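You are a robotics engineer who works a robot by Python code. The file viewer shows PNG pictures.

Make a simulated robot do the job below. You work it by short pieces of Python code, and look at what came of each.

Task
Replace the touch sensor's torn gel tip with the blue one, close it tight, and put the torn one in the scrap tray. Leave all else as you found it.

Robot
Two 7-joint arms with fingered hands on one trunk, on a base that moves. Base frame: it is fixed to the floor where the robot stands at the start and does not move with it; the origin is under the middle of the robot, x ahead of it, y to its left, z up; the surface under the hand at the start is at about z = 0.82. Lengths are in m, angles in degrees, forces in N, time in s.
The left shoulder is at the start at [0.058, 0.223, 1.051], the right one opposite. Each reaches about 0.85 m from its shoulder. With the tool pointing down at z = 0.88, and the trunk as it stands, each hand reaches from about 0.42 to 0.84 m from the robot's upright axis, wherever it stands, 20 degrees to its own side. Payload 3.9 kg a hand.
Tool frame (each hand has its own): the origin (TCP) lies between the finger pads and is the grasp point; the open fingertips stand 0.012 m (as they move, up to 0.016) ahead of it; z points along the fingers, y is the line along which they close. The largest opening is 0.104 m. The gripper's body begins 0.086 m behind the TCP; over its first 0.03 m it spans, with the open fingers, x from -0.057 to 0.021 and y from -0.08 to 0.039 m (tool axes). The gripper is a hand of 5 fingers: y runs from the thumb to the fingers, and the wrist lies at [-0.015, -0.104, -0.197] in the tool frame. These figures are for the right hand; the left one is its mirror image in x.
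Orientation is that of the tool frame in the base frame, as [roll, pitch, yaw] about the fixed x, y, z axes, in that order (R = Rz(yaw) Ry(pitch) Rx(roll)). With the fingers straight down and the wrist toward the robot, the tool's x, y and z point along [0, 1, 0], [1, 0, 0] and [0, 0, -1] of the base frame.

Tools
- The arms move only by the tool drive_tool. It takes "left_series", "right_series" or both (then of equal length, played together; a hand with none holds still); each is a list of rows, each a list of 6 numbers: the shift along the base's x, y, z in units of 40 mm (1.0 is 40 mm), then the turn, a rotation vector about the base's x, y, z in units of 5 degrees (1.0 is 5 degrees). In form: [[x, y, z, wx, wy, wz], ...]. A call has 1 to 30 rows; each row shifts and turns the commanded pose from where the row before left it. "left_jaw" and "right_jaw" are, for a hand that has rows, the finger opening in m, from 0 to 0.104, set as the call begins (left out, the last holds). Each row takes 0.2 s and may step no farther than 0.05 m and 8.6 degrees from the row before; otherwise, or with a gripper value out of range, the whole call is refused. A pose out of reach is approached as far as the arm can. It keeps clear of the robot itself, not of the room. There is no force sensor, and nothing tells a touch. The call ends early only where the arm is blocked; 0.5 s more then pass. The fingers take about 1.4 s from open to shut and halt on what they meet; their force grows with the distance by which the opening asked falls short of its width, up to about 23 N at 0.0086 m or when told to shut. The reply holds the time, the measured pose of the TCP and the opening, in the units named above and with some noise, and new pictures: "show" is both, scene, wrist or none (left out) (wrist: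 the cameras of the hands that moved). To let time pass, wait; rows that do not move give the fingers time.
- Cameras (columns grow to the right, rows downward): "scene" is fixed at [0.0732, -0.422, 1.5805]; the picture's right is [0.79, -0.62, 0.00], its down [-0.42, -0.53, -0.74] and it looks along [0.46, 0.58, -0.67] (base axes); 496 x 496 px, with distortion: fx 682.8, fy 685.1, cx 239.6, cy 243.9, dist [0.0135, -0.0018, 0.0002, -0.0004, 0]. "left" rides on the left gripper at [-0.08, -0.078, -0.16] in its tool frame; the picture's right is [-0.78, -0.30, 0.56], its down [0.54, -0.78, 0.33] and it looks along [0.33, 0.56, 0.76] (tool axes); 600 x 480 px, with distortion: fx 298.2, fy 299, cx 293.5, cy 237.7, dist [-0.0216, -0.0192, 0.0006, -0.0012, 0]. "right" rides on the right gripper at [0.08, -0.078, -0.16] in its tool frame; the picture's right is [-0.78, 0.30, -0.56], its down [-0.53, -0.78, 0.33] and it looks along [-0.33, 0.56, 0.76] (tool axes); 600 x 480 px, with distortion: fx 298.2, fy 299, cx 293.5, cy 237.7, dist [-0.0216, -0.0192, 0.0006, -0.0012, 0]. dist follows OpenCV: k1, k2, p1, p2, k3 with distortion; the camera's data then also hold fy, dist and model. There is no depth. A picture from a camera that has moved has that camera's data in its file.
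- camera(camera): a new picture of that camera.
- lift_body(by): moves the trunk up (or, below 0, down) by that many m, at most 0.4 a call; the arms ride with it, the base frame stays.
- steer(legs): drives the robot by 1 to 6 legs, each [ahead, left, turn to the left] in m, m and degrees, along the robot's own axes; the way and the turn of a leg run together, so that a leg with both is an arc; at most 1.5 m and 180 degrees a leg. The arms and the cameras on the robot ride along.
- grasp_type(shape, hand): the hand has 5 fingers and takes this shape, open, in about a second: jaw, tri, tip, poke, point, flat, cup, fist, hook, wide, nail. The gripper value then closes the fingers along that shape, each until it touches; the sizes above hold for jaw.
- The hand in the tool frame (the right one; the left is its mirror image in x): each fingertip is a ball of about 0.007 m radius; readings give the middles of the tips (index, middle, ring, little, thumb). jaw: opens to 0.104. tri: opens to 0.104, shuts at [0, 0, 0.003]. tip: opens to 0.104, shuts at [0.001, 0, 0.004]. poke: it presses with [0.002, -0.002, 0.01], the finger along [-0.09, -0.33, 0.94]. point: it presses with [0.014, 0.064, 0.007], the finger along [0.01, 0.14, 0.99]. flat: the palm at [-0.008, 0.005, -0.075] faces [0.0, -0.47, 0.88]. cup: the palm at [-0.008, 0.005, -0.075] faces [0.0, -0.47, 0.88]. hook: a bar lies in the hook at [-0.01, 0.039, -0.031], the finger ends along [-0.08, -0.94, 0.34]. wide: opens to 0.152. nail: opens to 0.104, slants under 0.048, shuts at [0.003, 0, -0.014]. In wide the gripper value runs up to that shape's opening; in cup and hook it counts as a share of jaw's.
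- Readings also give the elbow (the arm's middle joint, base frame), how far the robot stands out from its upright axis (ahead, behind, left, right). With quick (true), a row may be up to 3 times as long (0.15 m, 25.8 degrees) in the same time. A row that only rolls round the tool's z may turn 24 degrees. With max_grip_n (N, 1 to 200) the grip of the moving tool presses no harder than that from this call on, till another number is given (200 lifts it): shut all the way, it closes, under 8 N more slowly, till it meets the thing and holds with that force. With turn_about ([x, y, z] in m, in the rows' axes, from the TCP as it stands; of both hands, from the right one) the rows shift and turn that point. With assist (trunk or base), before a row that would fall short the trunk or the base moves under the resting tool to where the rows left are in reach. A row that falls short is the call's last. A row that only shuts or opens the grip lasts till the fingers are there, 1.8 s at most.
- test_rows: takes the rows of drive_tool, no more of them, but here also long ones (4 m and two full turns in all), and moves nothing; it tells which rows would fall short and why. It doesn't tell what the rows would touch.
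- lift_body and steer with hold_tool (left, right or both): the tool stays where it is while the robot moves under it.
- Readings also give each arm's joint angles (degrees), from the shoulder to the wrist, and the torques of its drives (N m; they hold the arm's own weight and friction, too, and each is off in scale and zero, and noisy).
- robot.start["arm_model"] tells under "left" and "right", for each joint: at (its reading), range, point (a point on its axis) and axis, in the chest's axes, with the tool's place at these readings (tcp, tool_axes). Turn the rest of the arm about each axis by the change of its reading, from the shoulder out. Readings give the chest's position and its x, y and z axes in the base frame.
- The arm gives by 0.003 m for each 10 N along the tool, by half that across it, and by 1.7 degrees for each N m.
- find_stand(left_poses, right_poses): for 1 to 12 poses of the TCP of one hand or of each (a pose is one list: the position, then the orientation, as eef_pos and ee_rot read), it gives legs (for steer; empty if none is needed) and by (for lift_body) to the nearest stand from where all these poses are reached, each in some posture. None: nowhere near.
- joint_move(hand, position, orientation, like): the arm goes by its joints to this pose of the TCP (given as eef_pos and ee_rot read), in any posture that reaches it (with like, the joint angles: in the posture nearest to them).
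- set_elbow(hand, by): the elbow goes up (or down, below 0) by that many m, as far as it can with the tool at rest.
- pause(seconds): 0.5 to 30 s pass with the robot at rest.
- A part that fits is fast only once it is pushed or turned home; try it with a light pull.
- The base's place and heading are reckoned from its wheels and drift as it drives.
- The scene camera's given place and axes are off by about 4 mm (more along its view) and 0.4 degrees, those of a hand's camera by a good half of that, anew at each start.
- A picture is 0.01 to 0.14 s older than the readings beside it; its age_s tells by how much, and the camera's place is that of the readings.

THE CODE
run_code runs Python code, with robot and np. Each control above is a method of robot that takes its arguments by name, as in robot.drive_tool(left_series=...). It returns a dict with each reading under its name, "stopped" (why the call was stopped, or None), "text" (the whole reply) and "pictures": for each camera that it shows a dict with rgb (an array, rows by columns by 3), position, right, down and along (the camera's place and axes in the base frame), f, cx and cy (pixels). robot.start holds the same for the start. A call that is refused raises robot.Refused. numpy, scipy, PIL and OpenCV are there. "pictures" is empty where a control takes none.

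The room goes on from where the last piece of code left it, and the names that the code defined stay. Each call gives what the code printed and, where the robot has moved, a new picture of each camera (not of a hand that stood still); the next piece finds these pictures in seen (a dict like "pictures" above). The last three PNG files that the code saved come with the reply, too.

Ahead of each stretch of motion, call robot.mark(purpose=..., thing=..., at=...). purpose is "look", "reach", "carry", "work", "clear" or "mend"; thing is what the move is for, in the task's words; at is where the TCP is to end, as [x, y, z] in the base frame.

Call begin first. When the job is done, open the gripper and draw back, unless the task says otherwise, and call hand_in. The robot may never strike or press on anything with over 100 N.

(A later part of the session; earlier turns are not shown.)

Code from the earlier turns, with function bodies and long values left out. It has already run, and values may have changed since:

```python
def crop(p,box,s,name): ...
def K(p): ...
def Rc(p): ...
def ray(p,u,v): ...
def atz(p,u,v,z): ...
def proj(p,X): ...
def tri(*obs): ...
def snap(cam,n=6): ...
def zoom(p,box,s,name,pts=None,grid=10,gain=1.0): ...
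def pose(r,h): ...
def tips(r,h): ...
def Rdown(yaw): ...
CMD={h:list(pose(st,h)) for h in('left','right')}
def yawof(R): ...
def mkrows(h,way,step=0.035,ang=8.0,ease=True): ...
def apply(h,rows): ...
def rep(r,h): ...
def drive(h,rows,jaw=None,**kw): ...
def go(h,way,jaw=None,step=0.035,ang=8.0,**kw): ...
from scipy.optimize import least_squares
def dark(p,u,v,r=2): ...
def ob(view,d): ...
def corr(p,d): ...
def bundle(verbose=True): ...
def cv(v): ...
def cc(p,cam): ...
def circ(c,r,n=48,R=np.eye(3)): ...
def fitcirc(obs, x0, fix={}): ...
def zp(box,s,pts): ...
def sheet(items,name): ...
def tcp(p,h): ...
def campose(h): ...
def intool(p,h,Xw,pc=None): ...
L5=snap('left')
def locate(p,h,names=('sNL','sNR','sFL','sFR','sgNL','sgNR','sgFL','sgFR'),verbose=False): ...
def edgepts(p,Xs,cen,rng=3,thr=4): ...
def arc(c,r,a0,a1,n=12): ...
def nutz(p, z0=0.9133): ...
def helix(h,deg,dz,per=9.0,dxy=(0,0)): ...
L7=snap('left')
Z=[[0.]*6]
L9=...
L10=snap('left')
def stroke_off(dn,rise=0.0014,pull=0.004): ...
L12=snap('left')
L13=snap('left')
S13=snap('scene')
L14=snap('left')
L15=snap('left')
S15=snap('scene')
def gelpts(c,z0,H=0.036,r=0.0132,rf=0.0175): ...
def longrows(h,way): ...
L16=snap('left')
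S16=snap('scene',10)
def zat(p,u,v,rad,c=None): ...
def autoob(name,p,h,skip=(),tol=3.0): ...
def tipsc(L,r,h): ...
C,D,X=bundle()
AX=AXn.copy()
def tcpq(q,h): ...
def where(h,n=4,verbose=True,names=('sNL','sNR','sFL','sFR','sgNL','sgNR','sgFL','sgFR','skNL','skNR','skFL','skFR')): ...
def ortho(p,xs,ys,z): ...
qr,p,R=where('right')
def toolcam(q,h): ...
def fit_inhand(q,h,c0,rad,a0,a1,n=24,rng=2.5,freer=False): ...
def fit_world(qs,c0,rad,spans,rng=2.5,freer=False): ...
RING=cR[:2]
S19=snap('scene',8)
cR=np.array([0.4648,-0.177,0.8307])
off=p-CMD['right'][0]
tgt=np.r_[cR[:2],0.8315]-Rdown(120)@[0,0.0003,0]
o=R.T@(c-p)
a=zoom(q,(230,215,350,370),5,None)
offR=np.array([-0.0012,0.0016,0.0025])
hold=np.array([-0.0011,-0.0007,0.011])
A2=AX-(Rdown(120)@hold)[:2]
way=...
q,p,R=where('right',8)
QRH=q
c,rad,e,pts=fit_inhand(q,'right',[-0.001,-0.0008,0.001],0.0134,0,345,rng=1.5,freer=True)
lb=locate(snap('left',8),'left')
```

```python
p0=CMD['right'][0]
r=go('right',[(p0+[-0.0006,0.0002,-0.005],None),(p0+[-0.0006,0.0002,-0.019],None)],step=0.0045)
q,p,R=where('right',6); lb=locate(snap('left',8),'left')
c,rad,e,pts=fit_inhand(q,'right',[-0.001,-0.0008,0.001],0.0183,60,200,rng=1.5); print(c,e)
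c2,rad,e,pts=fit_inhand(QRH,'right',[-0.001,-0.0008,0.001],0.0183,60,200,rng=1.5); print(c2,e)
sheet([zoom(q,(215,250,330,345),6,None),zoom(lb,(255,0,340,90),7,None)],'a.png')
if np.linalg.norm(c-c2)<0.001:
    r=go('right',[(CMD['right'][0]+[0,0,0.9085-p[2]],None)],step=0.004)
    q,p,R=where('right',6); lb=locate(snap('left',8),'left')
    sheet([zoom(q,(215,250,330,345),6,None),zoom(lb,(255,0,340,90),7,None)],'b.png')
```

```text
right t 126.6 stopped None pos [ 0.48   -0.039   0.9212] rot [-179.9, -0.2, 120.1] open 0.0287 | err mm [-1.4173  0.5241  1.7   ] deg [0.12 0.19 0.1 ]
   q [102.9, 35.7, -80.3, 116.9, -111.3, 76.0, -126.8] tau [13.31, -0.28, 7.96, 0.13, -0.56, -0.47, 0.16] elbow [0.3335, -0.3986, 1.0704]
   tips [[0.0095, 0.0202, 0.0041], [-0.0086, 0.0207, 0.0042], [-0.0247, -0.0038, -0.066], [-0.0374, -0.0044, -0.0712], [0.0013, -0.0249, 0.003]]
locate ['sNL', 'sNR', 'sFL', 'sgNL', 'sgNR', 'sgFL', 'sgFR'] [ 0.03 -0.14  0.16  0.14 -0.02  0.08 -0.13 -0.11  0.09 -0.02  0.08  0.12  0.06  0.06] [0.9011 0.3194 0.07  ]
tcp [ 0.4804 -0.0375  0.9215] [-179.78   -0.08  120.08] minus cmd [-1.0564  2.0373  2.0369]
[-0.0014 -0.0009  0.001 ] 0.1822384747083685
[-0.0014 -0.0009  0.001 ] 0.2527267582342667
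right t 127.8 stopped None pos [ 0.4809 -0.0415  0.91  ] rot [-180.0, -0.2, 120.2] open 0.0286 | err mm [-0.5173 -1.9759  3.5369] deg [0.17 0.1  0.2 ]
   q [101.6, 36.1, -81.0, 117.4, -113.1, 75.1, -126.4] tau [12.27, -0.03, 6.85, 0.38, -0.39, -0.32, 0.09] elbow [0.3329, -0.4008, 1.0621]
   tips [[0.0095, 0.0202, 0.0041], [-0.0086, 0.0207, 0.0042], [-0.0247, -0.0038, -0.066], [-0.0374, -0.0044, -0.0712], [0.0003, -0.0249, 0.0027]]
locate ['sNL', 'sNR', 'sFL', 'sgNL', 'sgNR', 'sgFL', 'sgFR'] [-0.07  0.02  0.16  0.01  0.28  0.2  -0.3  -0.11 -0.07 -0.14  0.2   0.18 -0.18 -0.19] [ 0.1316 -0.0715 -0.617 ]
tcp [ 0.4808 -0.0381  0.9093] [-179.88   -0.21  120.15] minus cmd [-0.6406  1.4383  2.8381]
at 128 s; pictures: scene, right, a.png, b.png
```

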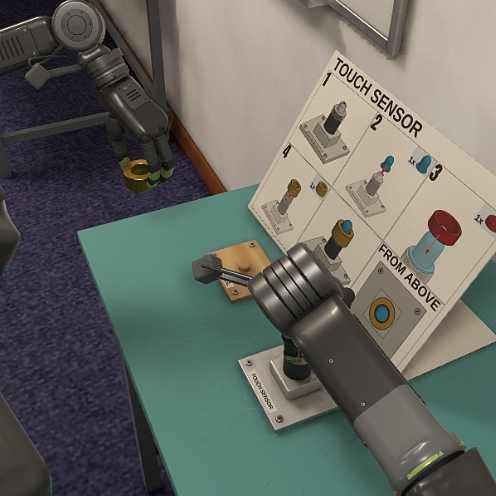

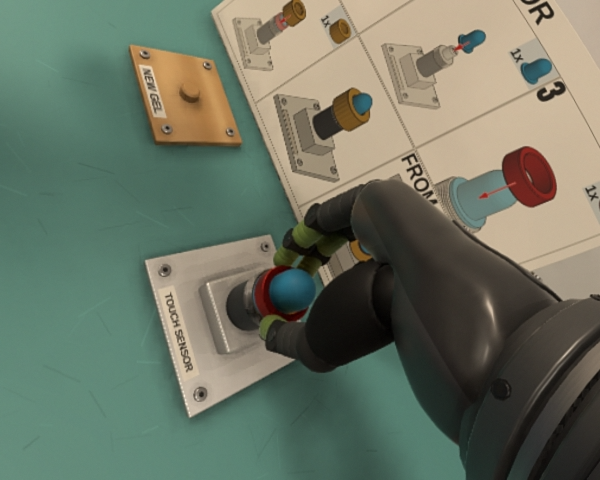

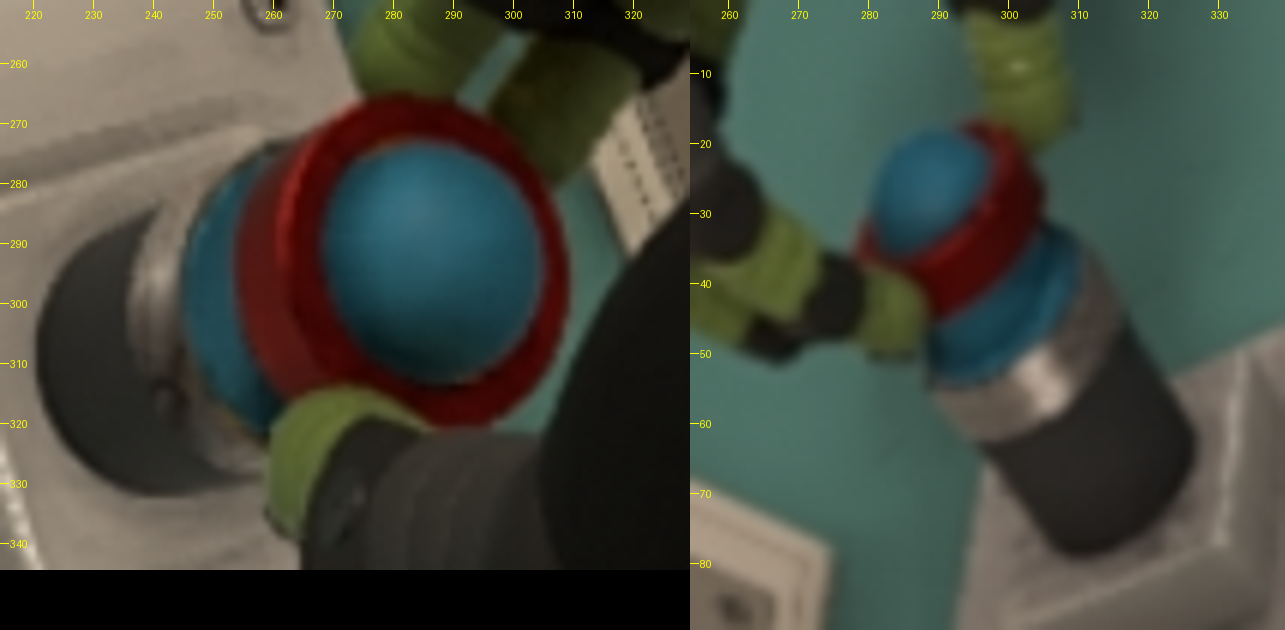

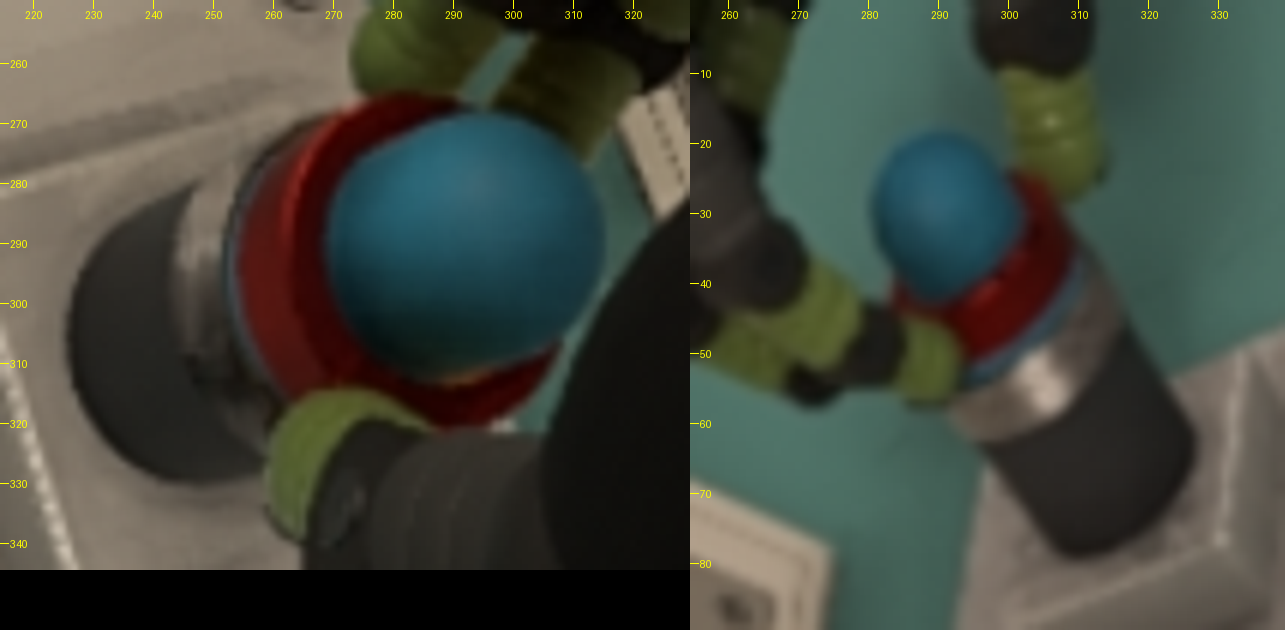

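```python
robot.mark(purpose='clear',thing="the red ring",at=[0.50,-0.32,1.02])
r=drive('right',Z,jaw=0.056)
QRS=where('right',6)[0]
p0=CMD['right'][0]
rr=mkrows('right',[(p0+[0,0,0.04],None),(p0+[0,-0.03,0.065],None),([0.50,-0.32,1.02],Rdown(105))],step=0.035)
offL=np.array([-0.0013,0.0028,-0.001])
lr=mkrows('left',[(np.r_[AX+[0,0.05],0.975]-offL,Rdown(135)),(np.r_[AX,0.972]-offL,Rdown(150)),(np.r_[AX,0.952]-offL,Rdown(150))],step=0.03)
print(len(rr),len(lr))
t=robot.test_rows(right_series=longrows('right',[(p0+[0,0,.05],Rdown(120)),([0.50,-0.32,1.02],Rdown(105))])+Z*4,left_series=Z*2+longrows('left',[(np.r_[AX,0.972],Rdown(150)),(np.r_[AX,0.905],Rdown(150)),(np.r_[AX,0.905],Rdown(30)),(np.r_[AX,0.905],Rdown(-90))]))['text']; print(t)
assert t.startswith('every')
r=drive('right',rr)
S20=snap('scene',10); L20=snap('left',8)
sheet([zoom(S16,(270,310,330,390),8,None),zoom(S20,(270,310,330,390),8,None),zoom(QRS,(215,250,330,345),5,None)],'a.png')
sheet([zoom(L16,(255,0,340,90),7,None),zoom(L20,(255,0,340,90),7,None)],'b.png')
sheet([zoom(L15,(240,215,380,390),5,None),zoom(L20,(240,215,380,390),5,None)],'c.png')
```

```text
right t 129.5 stopped None pos [ 0.4802 -0.0386  0.9089] rot [-179.9, -0.2, 120.2] open 0.0565 | err mm [-1.2173  0.9241  2.4369] deg [0.12 0.19 0.2 ]
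   q [101.5, 36.0, -81.1, 117.3, -113.1, 75.1, -126.4] tau [13.69, -0.33, 7.94, -0.21, -0.65, -0.49, 0.1] elbow [0.3329, -0.4008, 1.0621]
   tips [[0.008, 0.0352, 0.004], [-0.0097, 0.035, 0.0041], [-0.0247, -0.0065, -0.0547], [-0.0355, -0.0093, -0.0626], [0.0005, -0.0358, 0.0033]]
locate ['sNL', 'sNR', 'sFL', 'sgNL', 'sgNR', 'sgFL', 'sgFR'] [ 0.04  0.05  0.21 -0.05  0.04 -0.03  0.11  0.11 -0.27  0.02 -0.01  0.01 -0.1  -0.1 ] [0.2581 0.0393 0.2651]
tcp [ 0.4808 -0.0381  0.9087] [-179.71   -0.27  120.09] minus cmd [-0.5722  1.3872  2.1894]
11 19
every row is in reach
left fingertips at the last pose, as now bent (base frame): [[0.452, -0.03, 0.9], [0.452, -0.048, 0.9], [0.483, -0.064, 0.97], [0.485, -0.076, 0.975], [0.509, -0.04, 0.901]]
right fingertips at the last pose, as now bent (base frame): [[0.53, -0.303, 1.019], [0.535, -0.319, 1.019], [0.498, -0.346, 1.078], [0.499, -0.357, 1.086], [0.464, -0.329, 1.02]]
right t 132.7 stopped None pos [ 0.4966 -0.3202  1.0228] rot [179.9, 0.2, 105.4] open 0.0565 | err mm [-3.4 -0.2  2.8] deg [-0.17 -0.15  0.4 ]
   q [111.0, 69.9, -71.3, 107.4, -92.0, 82.6, -156.8] tau [10.08, -2.86, 7.63, -0.59, -0.45, -0.66, 0.13] elbow [0.1858, -0.5253, 1.0814]
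   tips [[0.008, 0.0352, 0.004], [-0.0097, 0.035, 0.0041], [-0.0247, -0.0065, -0.0547], [-0.0362, -0.0082, -0.0618], [0.0005, -0.0358, 0.0033]]
at 133 s; pictures: scene, right, a.png, b.png, c.png
```

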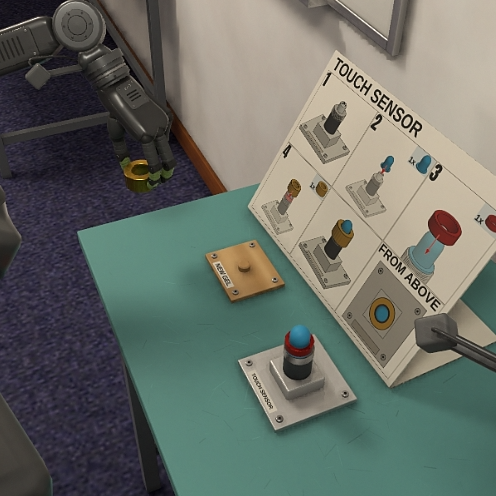

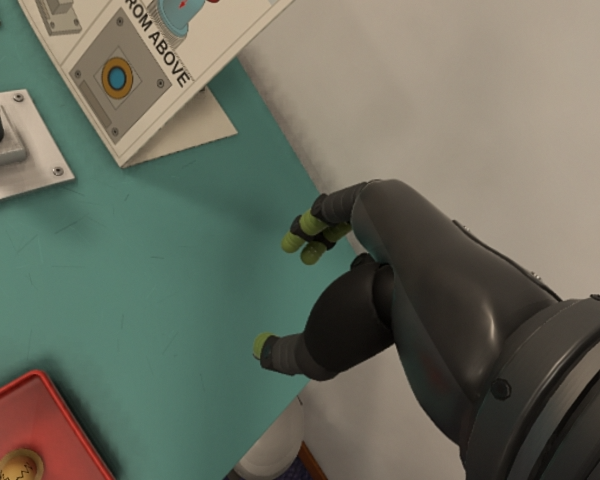

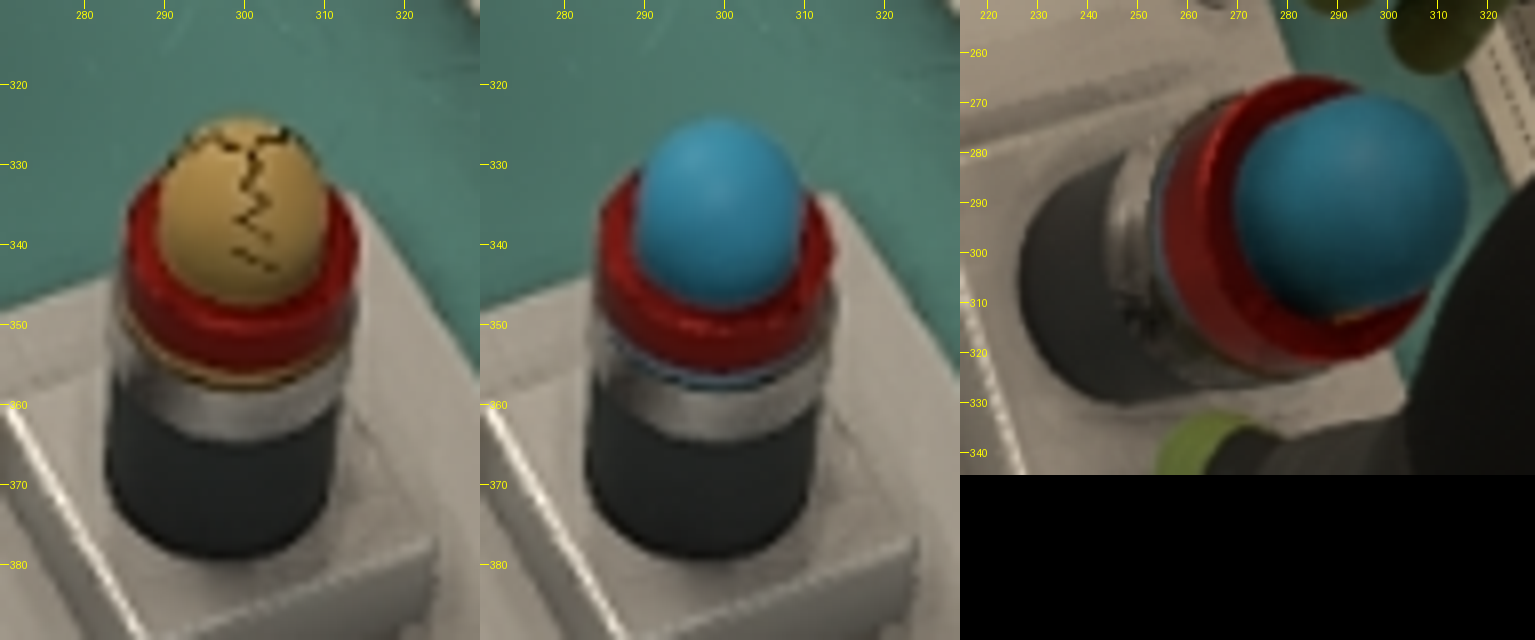

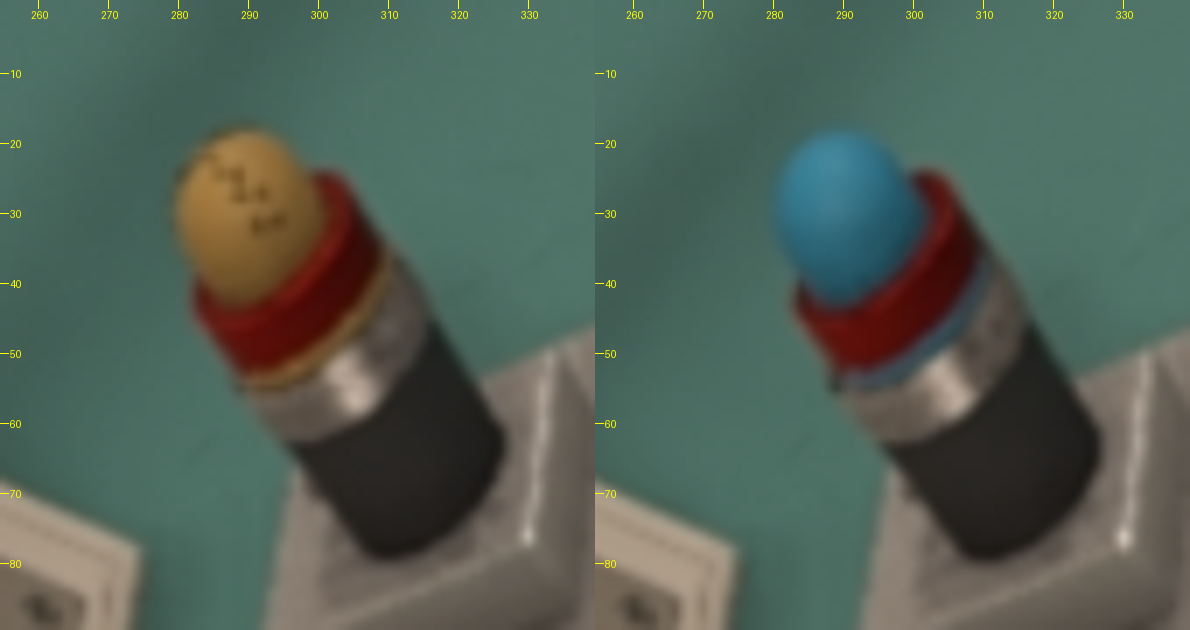

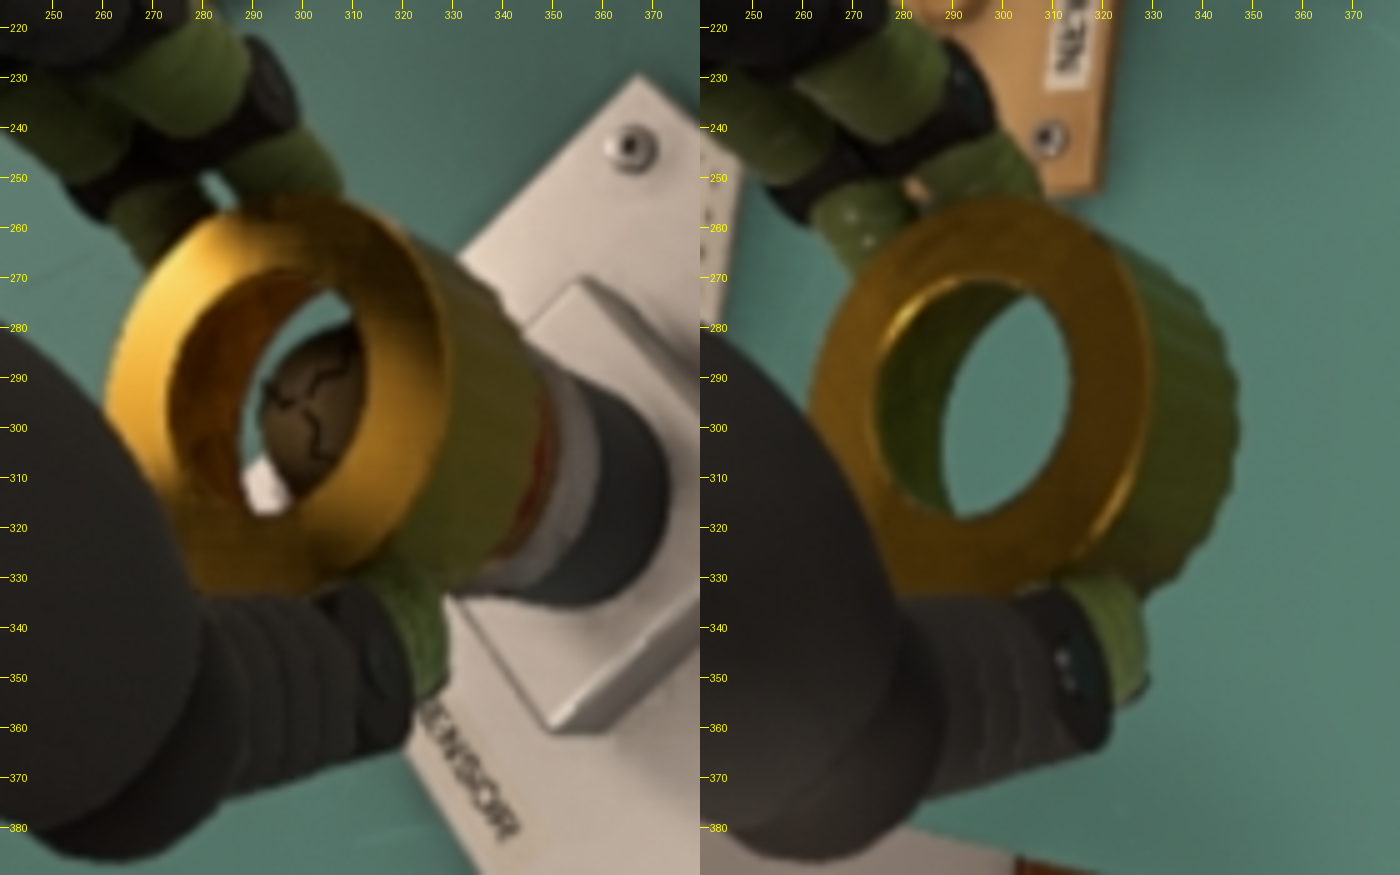

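```python
robot.mark(purpose='carry',thing="the touch sensor's brass nut",at=[*AX,0.911])
t=robot.test_rows(left_series=lr)['text']; assert t.startswith('every'),t
r=drive('left',lr)
q,p,R=where('left',8,names=('sNR','sFL','sFR','sNL','skNL','skNR','skFL','skFR','sgFR')); QLH=q
for qq in(locate(L20,'left'),q,locate(L15,'left'),locate(L13,'left')):
    print(fit_inhand(qq,'left',[0,0,-0.0075],0.0253,-10,170,rng=2)[:3],fit_inhand(qq,'left',[0,0,0.0162],0.0253,130,250,rng=2)[:3])
c,_,_,pts=fit_inhand(q,'left',[0,0,0.0162],0.0253,130,250,rng=2)
S21=snap('scene',8)
sheet([zoom(q,(240,215,400,390),5,None,np.vstack([pts,proj(q,circ([*AX,0.896],0.0193))])),zoom(S21,(260,290,340,390),8,None)],'a.png')
```

```text
left t 137.0 stopped None pos [ 0.4812 -0.0427  0.9515] rot [180.0, -0.1, 149.9] open 0.0382 | err mm [-0.8611 -0.4733 -1.5   ] deg [ 0.05  0.09 -0.1 ]
   q [125.3, -5.8, -101.8, 80.6, 94.3, -110.0, 139.1] tau [14.41, 3.28, 6.49, -1.98, -0.58, -0.73, -0.25] elbow [0.3527, 0.1718, 1.1862]
   tips [[-0.0086, 0.0284, 0.0039], [0.0089, 0.0271, 0.0042], [0.0246, -0.0031, -0.0663], [0.038, -0.006, -0.0708], [0.0007, -0.0294, 0.0032]]
locate ['sNR', 'sFL', 'sFR', 'skNL', 'skNR', 'skFL', 'skFR'] [ 0.35  0.25 -0.33  0.11 -0.09  0.13  0.04 -0.11 -0.02 -0.13  0.06 -0.1   0.05 -0.07] [ 0.3775  0.1141 -0.9772]
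tcp [ 0.4813 -0.0426  0.951 ] [-179.96    0.06  149.95] minus cmd [-0.7428 -0.3784 -2.0316]
(array([-0.0004, -0.0014, -0.0075]), 0.0253, np.float64(0.30151061132946355)) (array([-0.    , -0.001 ,  0.0162]), 0.0253, np.float64(0.30449249598047456))
(array([-0.0003, -0.0014, -0.0075]), 0.0253, np.float64(0.38533624709049863)) (array([-0.0004, -0.0012,  0.0162]), 0.0253, np.float64(0.2971078562289353))
(array([ 0.0001, -0.0007, -0.0075]), 0.0253, np.float64(0.2501172305815285)) (array([-0.0002, -0.0006,  0.0162]), 0.0253, np.float64(0.42978468733842323))
(array([ 0.0003, -0.0007, -0.0075]), 0.0253, np.float64(0.2360861461195024)) (array([ 0.    , -0.0007,  0.0162]), 0.0253, np.float64(0.36965944966107195))
at 137 s; pictures: scene, left, a.png
```

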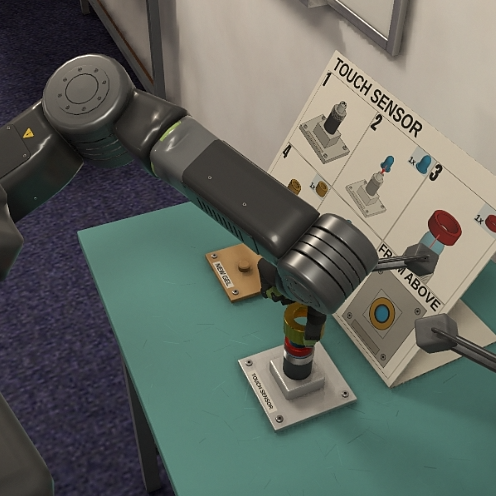

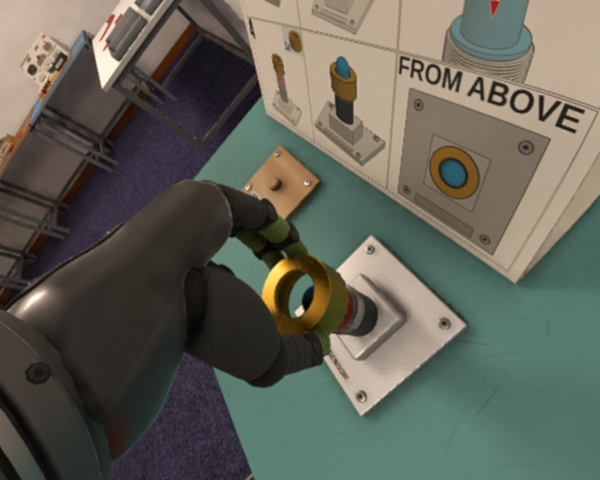

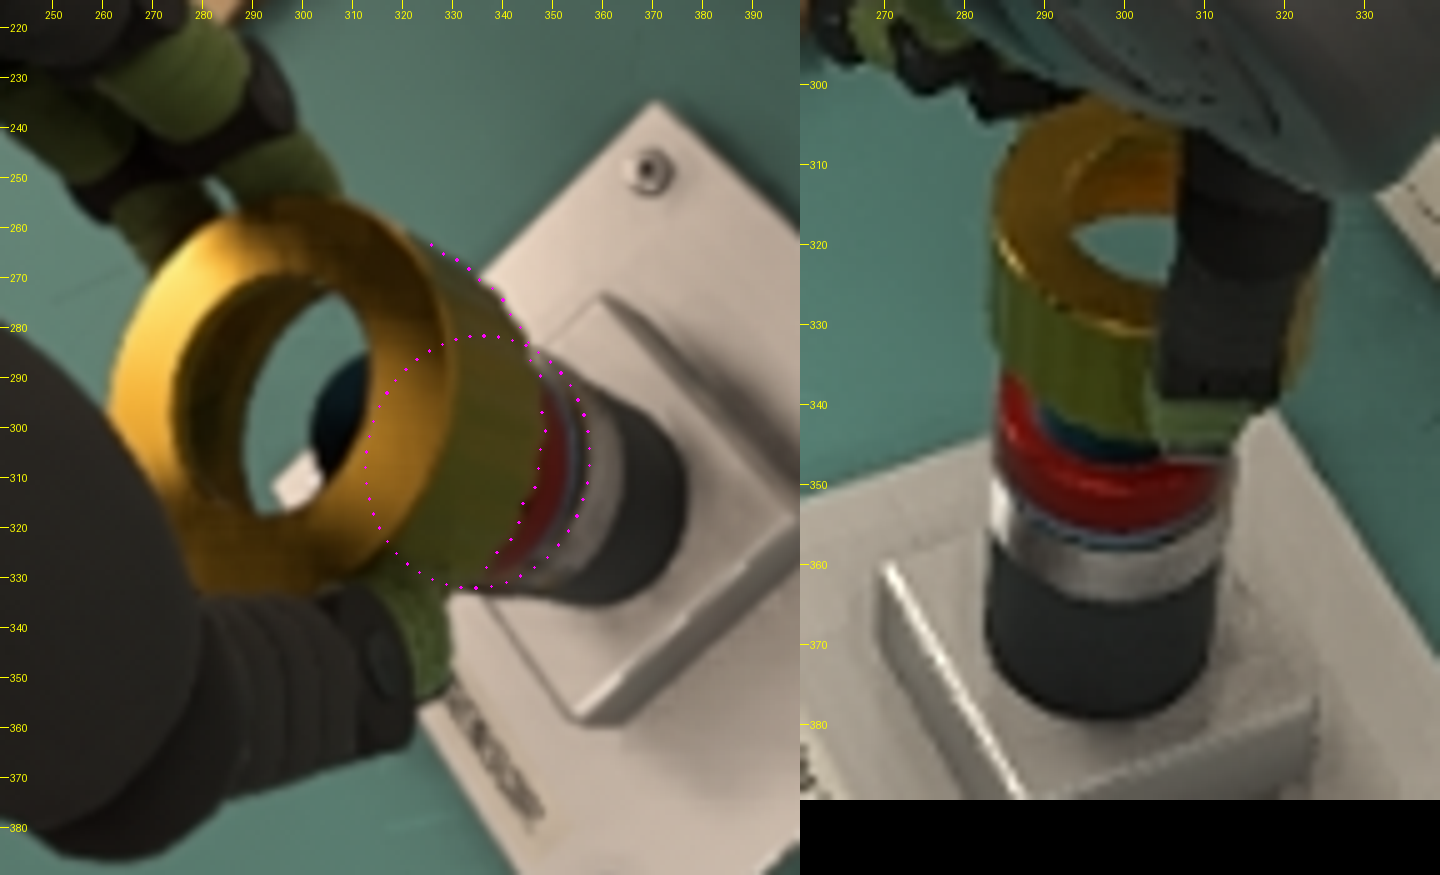

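```python
NM=('sNR','sFL','sFR','skNL','skNR','skFL','skFR')
ref=[tcpq(locate(L,'left',names=NM),'left') for L in(L7,L10,L12,L13,L14,L15)]
for p_,R_ in ref: print(p_,yawof(R_).round(2))
PREF=np.mean([p_[:2] for p_,_ in ref[1:4]],0); print(PREF)
p,R=tcpq(locate(snap('left',8),'left',names=NM),'left'); d=PREF-p[:2]; print(p,d)
p0=CMD['left'][0]
r=go('left',[(p0+[*d,-0.004],None),(p0+[*d,0.931-p[2]],None)],step=0.006)
q,p,R=where('left',8,names=NM); print(PREF-p[:2])
S22=snap('scene',8)
sheet([zoom(q,(240,215,400,390),4,None),zoom(S22,(260,290,340,390),7,None)],'a.png')
```

```text
[ 0.4807 -0.0394  0.9062] [-179.96    0.12  149.96]
[ 0.4811 -0.0394  0.9079] [179.73   0.02 150.08]
[ 0.481  -0.0393  0.9094] [179.89  -0.19 150.06]
[ 0.4812 -0.0395  0.9108] [-179.81    0.06  150.05]
[ 0.4806 -0.0405  0.9149] [179.92  -0.   150.11]
[ 0.4807 -0.0393  0.9332] [179.95  -0.06 149.87]
[ 0.4811 -0.0394]
[ 0.4813 -0.0426  0.951 ] [-0.0002  0.0032]
left t 139.1 stopped None pos [ 0.4799 -0.0389  0.9316] rot [-180.0, 0.0, 149.8] open 0.0382 | err mm [-1.9127  0.1105 -1.4362] deg [-0.   0.  -0.2]
   q [120.5, -4.6, -100.2, 82.7, 90.0, -111.1, 140.9] tau [14.95, 2.68, 6.87, -1.51, -0.48, -0.88, -0.2] elbow [0.3596, 0.1781, 1.1679]
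   tips [[-0.0086, 0.0284, 0.0039], [0.0089, 0.0271, 0.0042], [0.0246, -0.0031, -0.0663], [0.038, -0.006, -0.0708], [0.0007, -0.0294, 0.0032]]
locate ['sFL', 'skNL'] [-0.09  0.09  0.32 -0.16] [ 0.7084 -0.2145 -0.3988]
tcp [ 0.4806 -0.0381  0.9316] [-179.94    0.12  149.75] minus cmd [-1.2624  0.8705 -1.4096]
[ 0.0005 -0.0012]
at 139 s; pictures: scene, left, a.png
```

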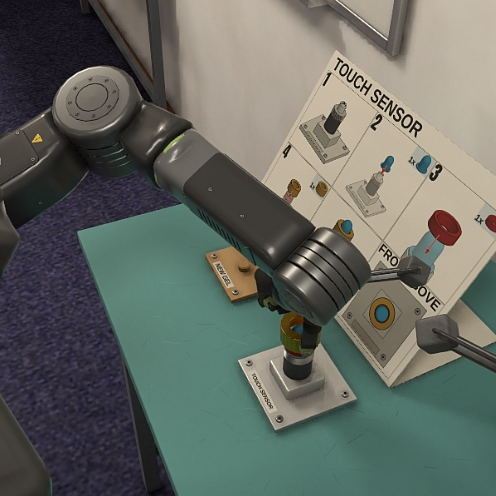

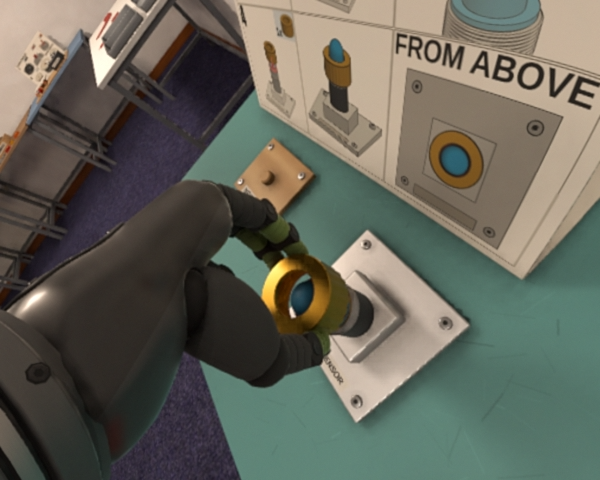

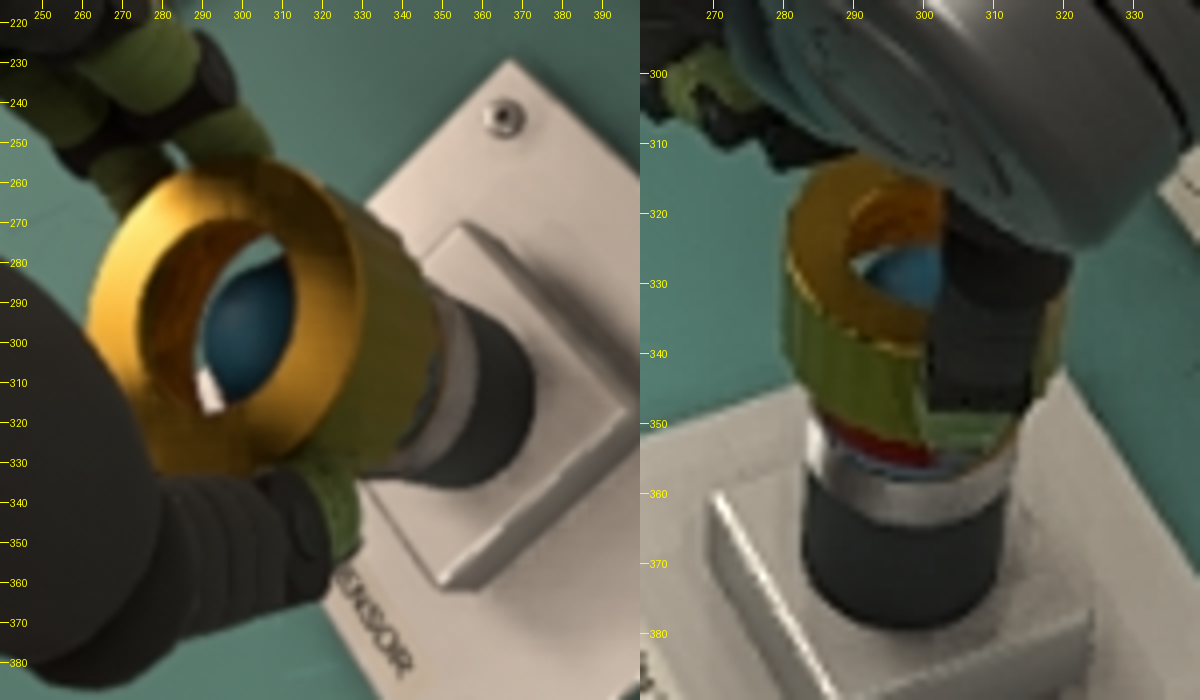

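```python
def locate2(p,h,names,verbose=True,sp=.001):
    q=cc(p,h)
    for it in range(2):
        oo=[]
        for n in names:
            u,v=proj(q,X[n])[0]
            if not(8<u<592 and 8<v<472): continue
            uv=np.array(dark(p,u,v,2))
            if np.linalg.norm(uv-[u,v])<(3 if it==0 else 1.2): oo.append((n,uv))
        f=lambda d: np.r_[((proj(corr(p,C[h]+d),[X[n] for n,_ in oo])-np.array([u for _,u in oo]))/0.25).ravel(),d/np.array([sp]*3+[np.radians(.12)]*3)]
        s=least_squares(f,np.zeros(6),x_scale=1e-3,loss='soft_l1'); q=corr(p,C[h]+s.x)
    if verbose: print([n for n,_ in oo],np.sqrt(np.mean((s.fun[:-6]*0.25)**2)).round(2),end=' ')
    return q
NM=('sNR','sFL','sFR','skNL','skNR','skFL','skFR')
Lnow=snap('left',10)
for L in(L7,L10,L12,L13,L14,L15,Lnow):
    p_,R_=tcpq(locate2(L,'left',NM),'left'); print(p_,yawof(R_).round(2))
sheet([zoom(S15,(270,300,330,375),10,None),zoom(S22,(270,300,330,375),10,None)],'a.png')
```

```text
['sNR', 'sFL', 'sFR', 'skNL', 'skNR', 'skFL', 'skFR'] 0.17 [ 0.4808 -0.0394  0.9063] [-179.91    0.11  149.98]
['sNR', 'sFL', 'sFR', 'skNL', 'skNR', 'skFL', 'skFR'] 0.17 [ 0.4811 -0.0394  0.908 ] [179.73  -0.01 150.09]
['sNR', 'sFL', 'sFR', 'skNL', 'skNR', 'skFL', 'skFR'] 0.12 [ 0.481  -0.0394  0.9096] [179.9   -0.2  150.07]
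['sNR', 'sFL', 'sFR', 'skNL', 'skNR', 'skFL', 'skFR'] 0.12 [ 0.4811 -0.0395  0.9107] [-179.88    0.06  150.03]
['sNR', 'sFL', 'sFR', 'skNL', 'skNR', 'skFL', 'skFR'] 0.11 [ 0.4806 -0.0406  0.9149] [179.9   -0.02 150.13]
['sNR', 'sFL', 'sFR', 'skNL', 'skNR', 'skFL', 'skFR'] 0.1 [ 0.4807 -0.0393  0.9331] [179.97  -0.06 149.89]
['sNR', 'sFL', 'sFR', 'skNL', 'skNR', 'skFL', 'skFR'] 0.18 [ 0.4808 -0.0386  0.9316] [-179.97    0.08  149.88]
at 139 s; pictures: a.png
```

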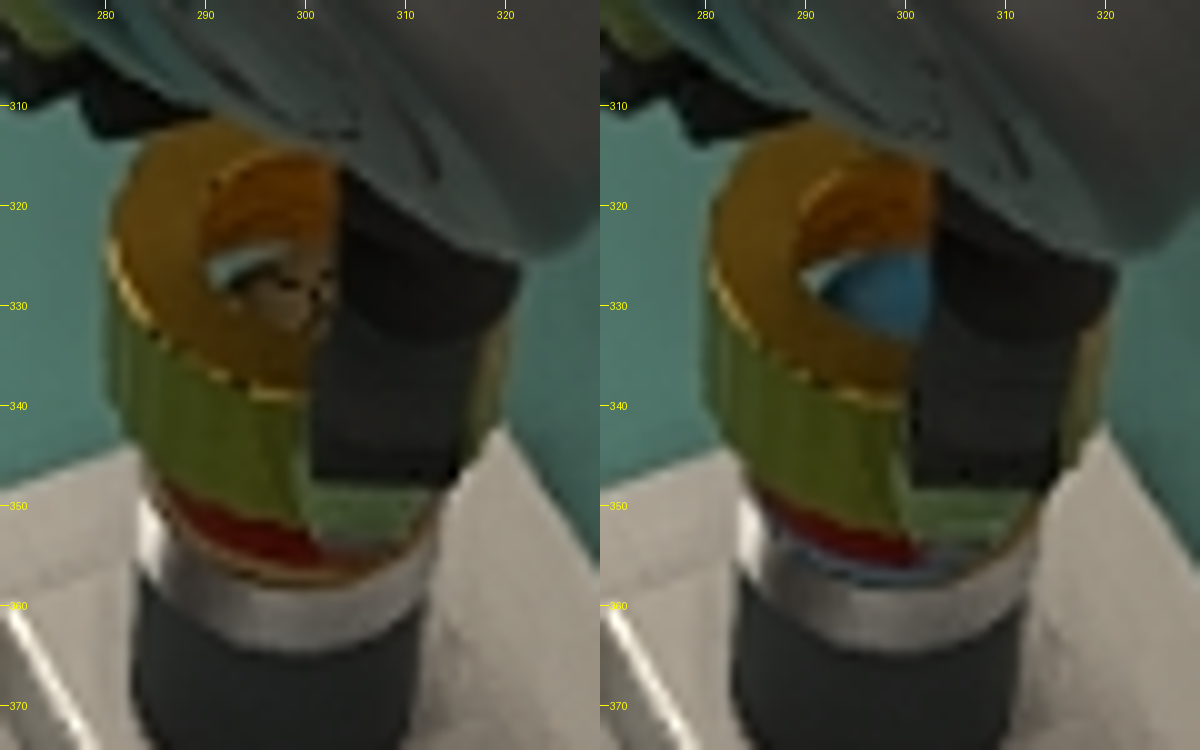

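```python
def whereL(n=6,names=NM):
    L=snap('left',n); q=locate2(L,'left',names); p,R=tcpq(q,'left'); print('tcp',p,yawof(R).round(2),'minus cmd',((p-CMD['left'][0])*1000).round(1)); return q,p,R
p0=CMD['left'][0]
r=go('left',[(p0+[0.0003,-0.0006,-0.002],None),(p0+[0.0003,-0.0006,-0.015],None)],step=0.004)
q,p,R=whereL(); print(fit_inhand(q,'left',[0,0,0.0162],0.0253,130,250,rng=2)[:3])
d=PREF-p[:2]
if abs(p[2]-CMD['left'][0][2]+0.0014)<0.0012 and np.linalg.norm(d)<0.0012:
    r=go('left',[(CMD['left'][0]+[*(d*0.6),0.9105-p[2]],None)],step=0.003)
    q,p,R=whereL(); print(nutz(q,0.919))
S23=snap('scene',8)
sheet([zoom(q,(240,215,400,390),4,None),zoom(S23,(270,300,330,385),8,None),zoom(S13,(270,300,330,385),8,None)],'a.png')
```

```text
left t 140.5 stopped None pos [ 0.4792 -0.0386  0.9155] rot [-180.0, 0.0, 149.8] open 0.0382 | err mm [-2.9127  1.0105 -2.5362] deg [-0.   0.  -0.2]
   q [119.0, -4.8, -101.0, 83.3, 89.0, -110.2, 142.1] tau [14.39, 1.81, 6.8, -1.27, -0.45, -0.89, -0.15] elbow [0.364, 0.1751, 1.1614]
   tips [[-0.009, 0.027, 0.0035], [0.0089, 0.0271, 0.0042], [0.0246, -0.0031, -0.0663], [0.038, -0.006, -0.0708], [0.0007, -0.0294, 0.0032]]
['sNR', 'sFL', 'sFR', 'skNL', 'skNR', 'skFL', 'skFR'] 0.11 tcp [ 0.4806 -0.0389  0.9161] [-179.97    0.02  149.87] minus cmd [-1.5  0.7 -1.9]
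(array([-0.0005, -0.0019,  0.0162]), 0.0253, np.float64(0.5378848364067358))
left t 141.2 stopped None pos [ 0.4813 -0.0399  0.911 ] rot [-180.0, 0.0, 149.8] open 0.0382 | err mm [-1.0649  0.0065 -1.4092] deg [-0.   0.  -0.2]
   q [118.5, -4.8, -101.3, 83.5, 88.6, -109.9, 142.3] tau [14.92, 2.06, 6.24, -0.96, -0.4, -1.12, -0.18] elbow [0.3637, 0.1772, 1.1568]
   tips [[-0.009, 0.027, 0.0035], [0.0089, 0.0271, 0.0042], [0.0246, -0.0031, -0.0663], [0.038, -0.006, -0.0708], [0.0007, -0.0294, 0.0032]]
['sNR', 'sFL', 'sFR', 'skNL', 'skNR', 'skFL', 'skFR'] 0.14 tcp [ 0.4811 -0.0389  0.911 ] [-179.97   -0.03  149.92] minus cmd [-1.2  1.  -1.4]
[0.9185, 0.8934, 0.9178]
at 141 s; pictures: scene, left, a.png
```

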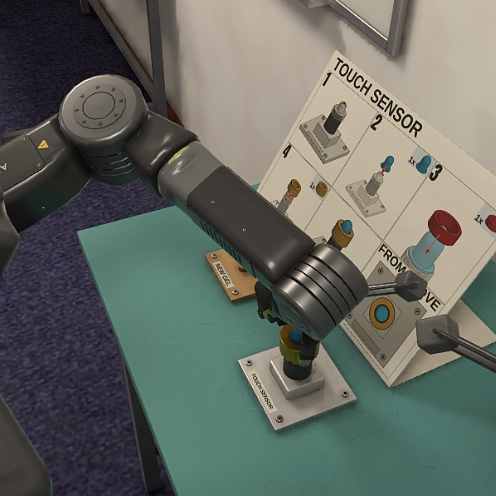

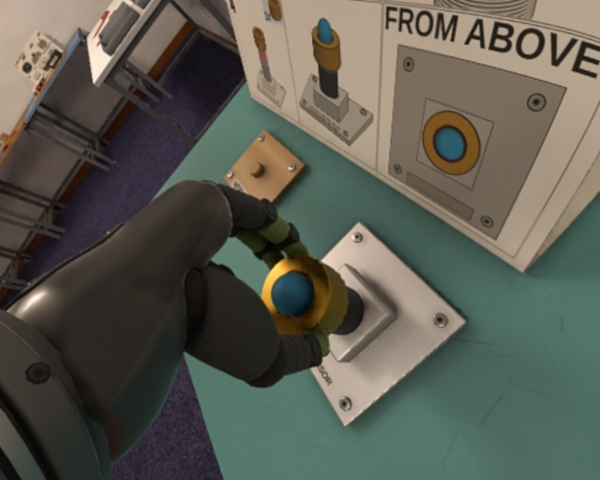

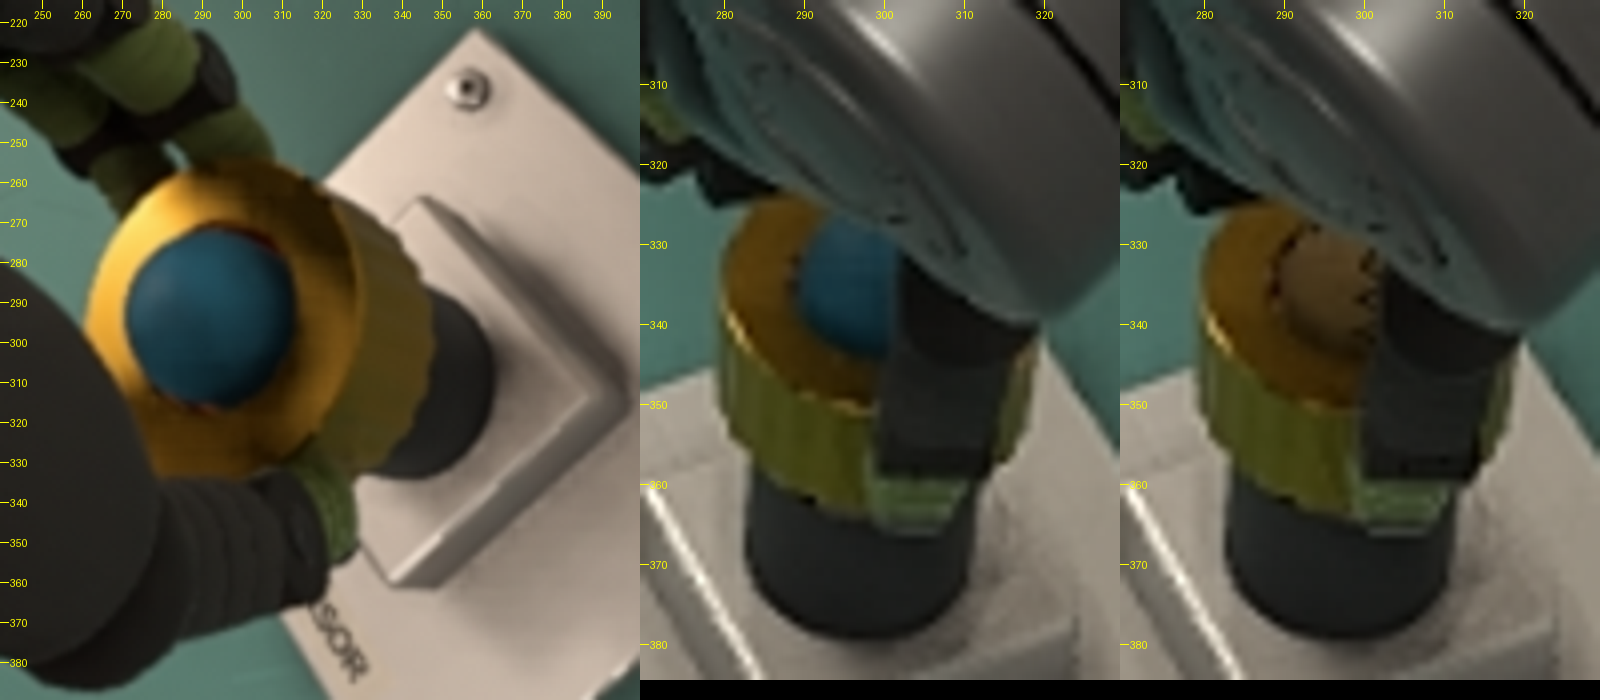

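```python
robot.mark(purpose='work',thing="the touch sensor's brass nut",at=[*AX,0.905])
rows=[[0,0,-0.0013/0.04,0,0,0]]+helix('left',-240,-0.0012,per=9,dxy=(-0.0003,-0.0008))
t=robot.test_rows(left_series=rows)['text']; assert t.startswith('every'),t
r=drive('left',rows)
NM2=('sNL','sFL','skNL','skNR','sgNR')
q,p,R=whereL(names=NM2); print(nutz(q,0.917))
for L,z in((L5,0.9133),(L9,0.9145)): print('ref',nutz(locate2(L,'left',NM2),z))
S24=snap('scene',8); L24=q
sheet([zoom(q,(240,215,400,390),4,None),zoom(S24,(260,300,340,385),8,None)],'a.png')
```

```text
left t 147.5 stopped None pos [ 0.4807 -0.0411  0.9098] rot [179.7, -0.3, -90.3] open 0.0382 | err mm [-1.3649 -0.3935 -0.1092] deg [-0.3  0.3 -0.3]
   q [105.8, -5.5, -89.5, 45.9, 126.2, -115.6, -120.3] tau [17.04, 2.6, 4.84, 0.07, -0.04, -1.3, -0.02] elbow [0.3791, 0.1709, 1.0852]
   tips [[-0.0093, 0.0276, 0.0037], [0.0078, 0.0279, 0.0041], [0.0246, -0.0031, -0.0663], [0.038, -0.006, -0.0708], [0.0007, -0.0294, 0.0032]]
['sNL', 'sFL'] 0.09 tcp [ 0.4806 -0.0391  0.9094] [179.82  -0.03 -90.15] minus cmd [-1.5  1.6 -0.5]
[0.9181, 0.8923, 0.9163]
['sNL', 'sFL'] 0.02 ref [0.9143, 0.8885, 0.9127]
['sNL', 'sFL'] 0.12 ref [0.9158, 0.8901, 0.914]
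at 147 s; pictures: scene, left, a.png
```

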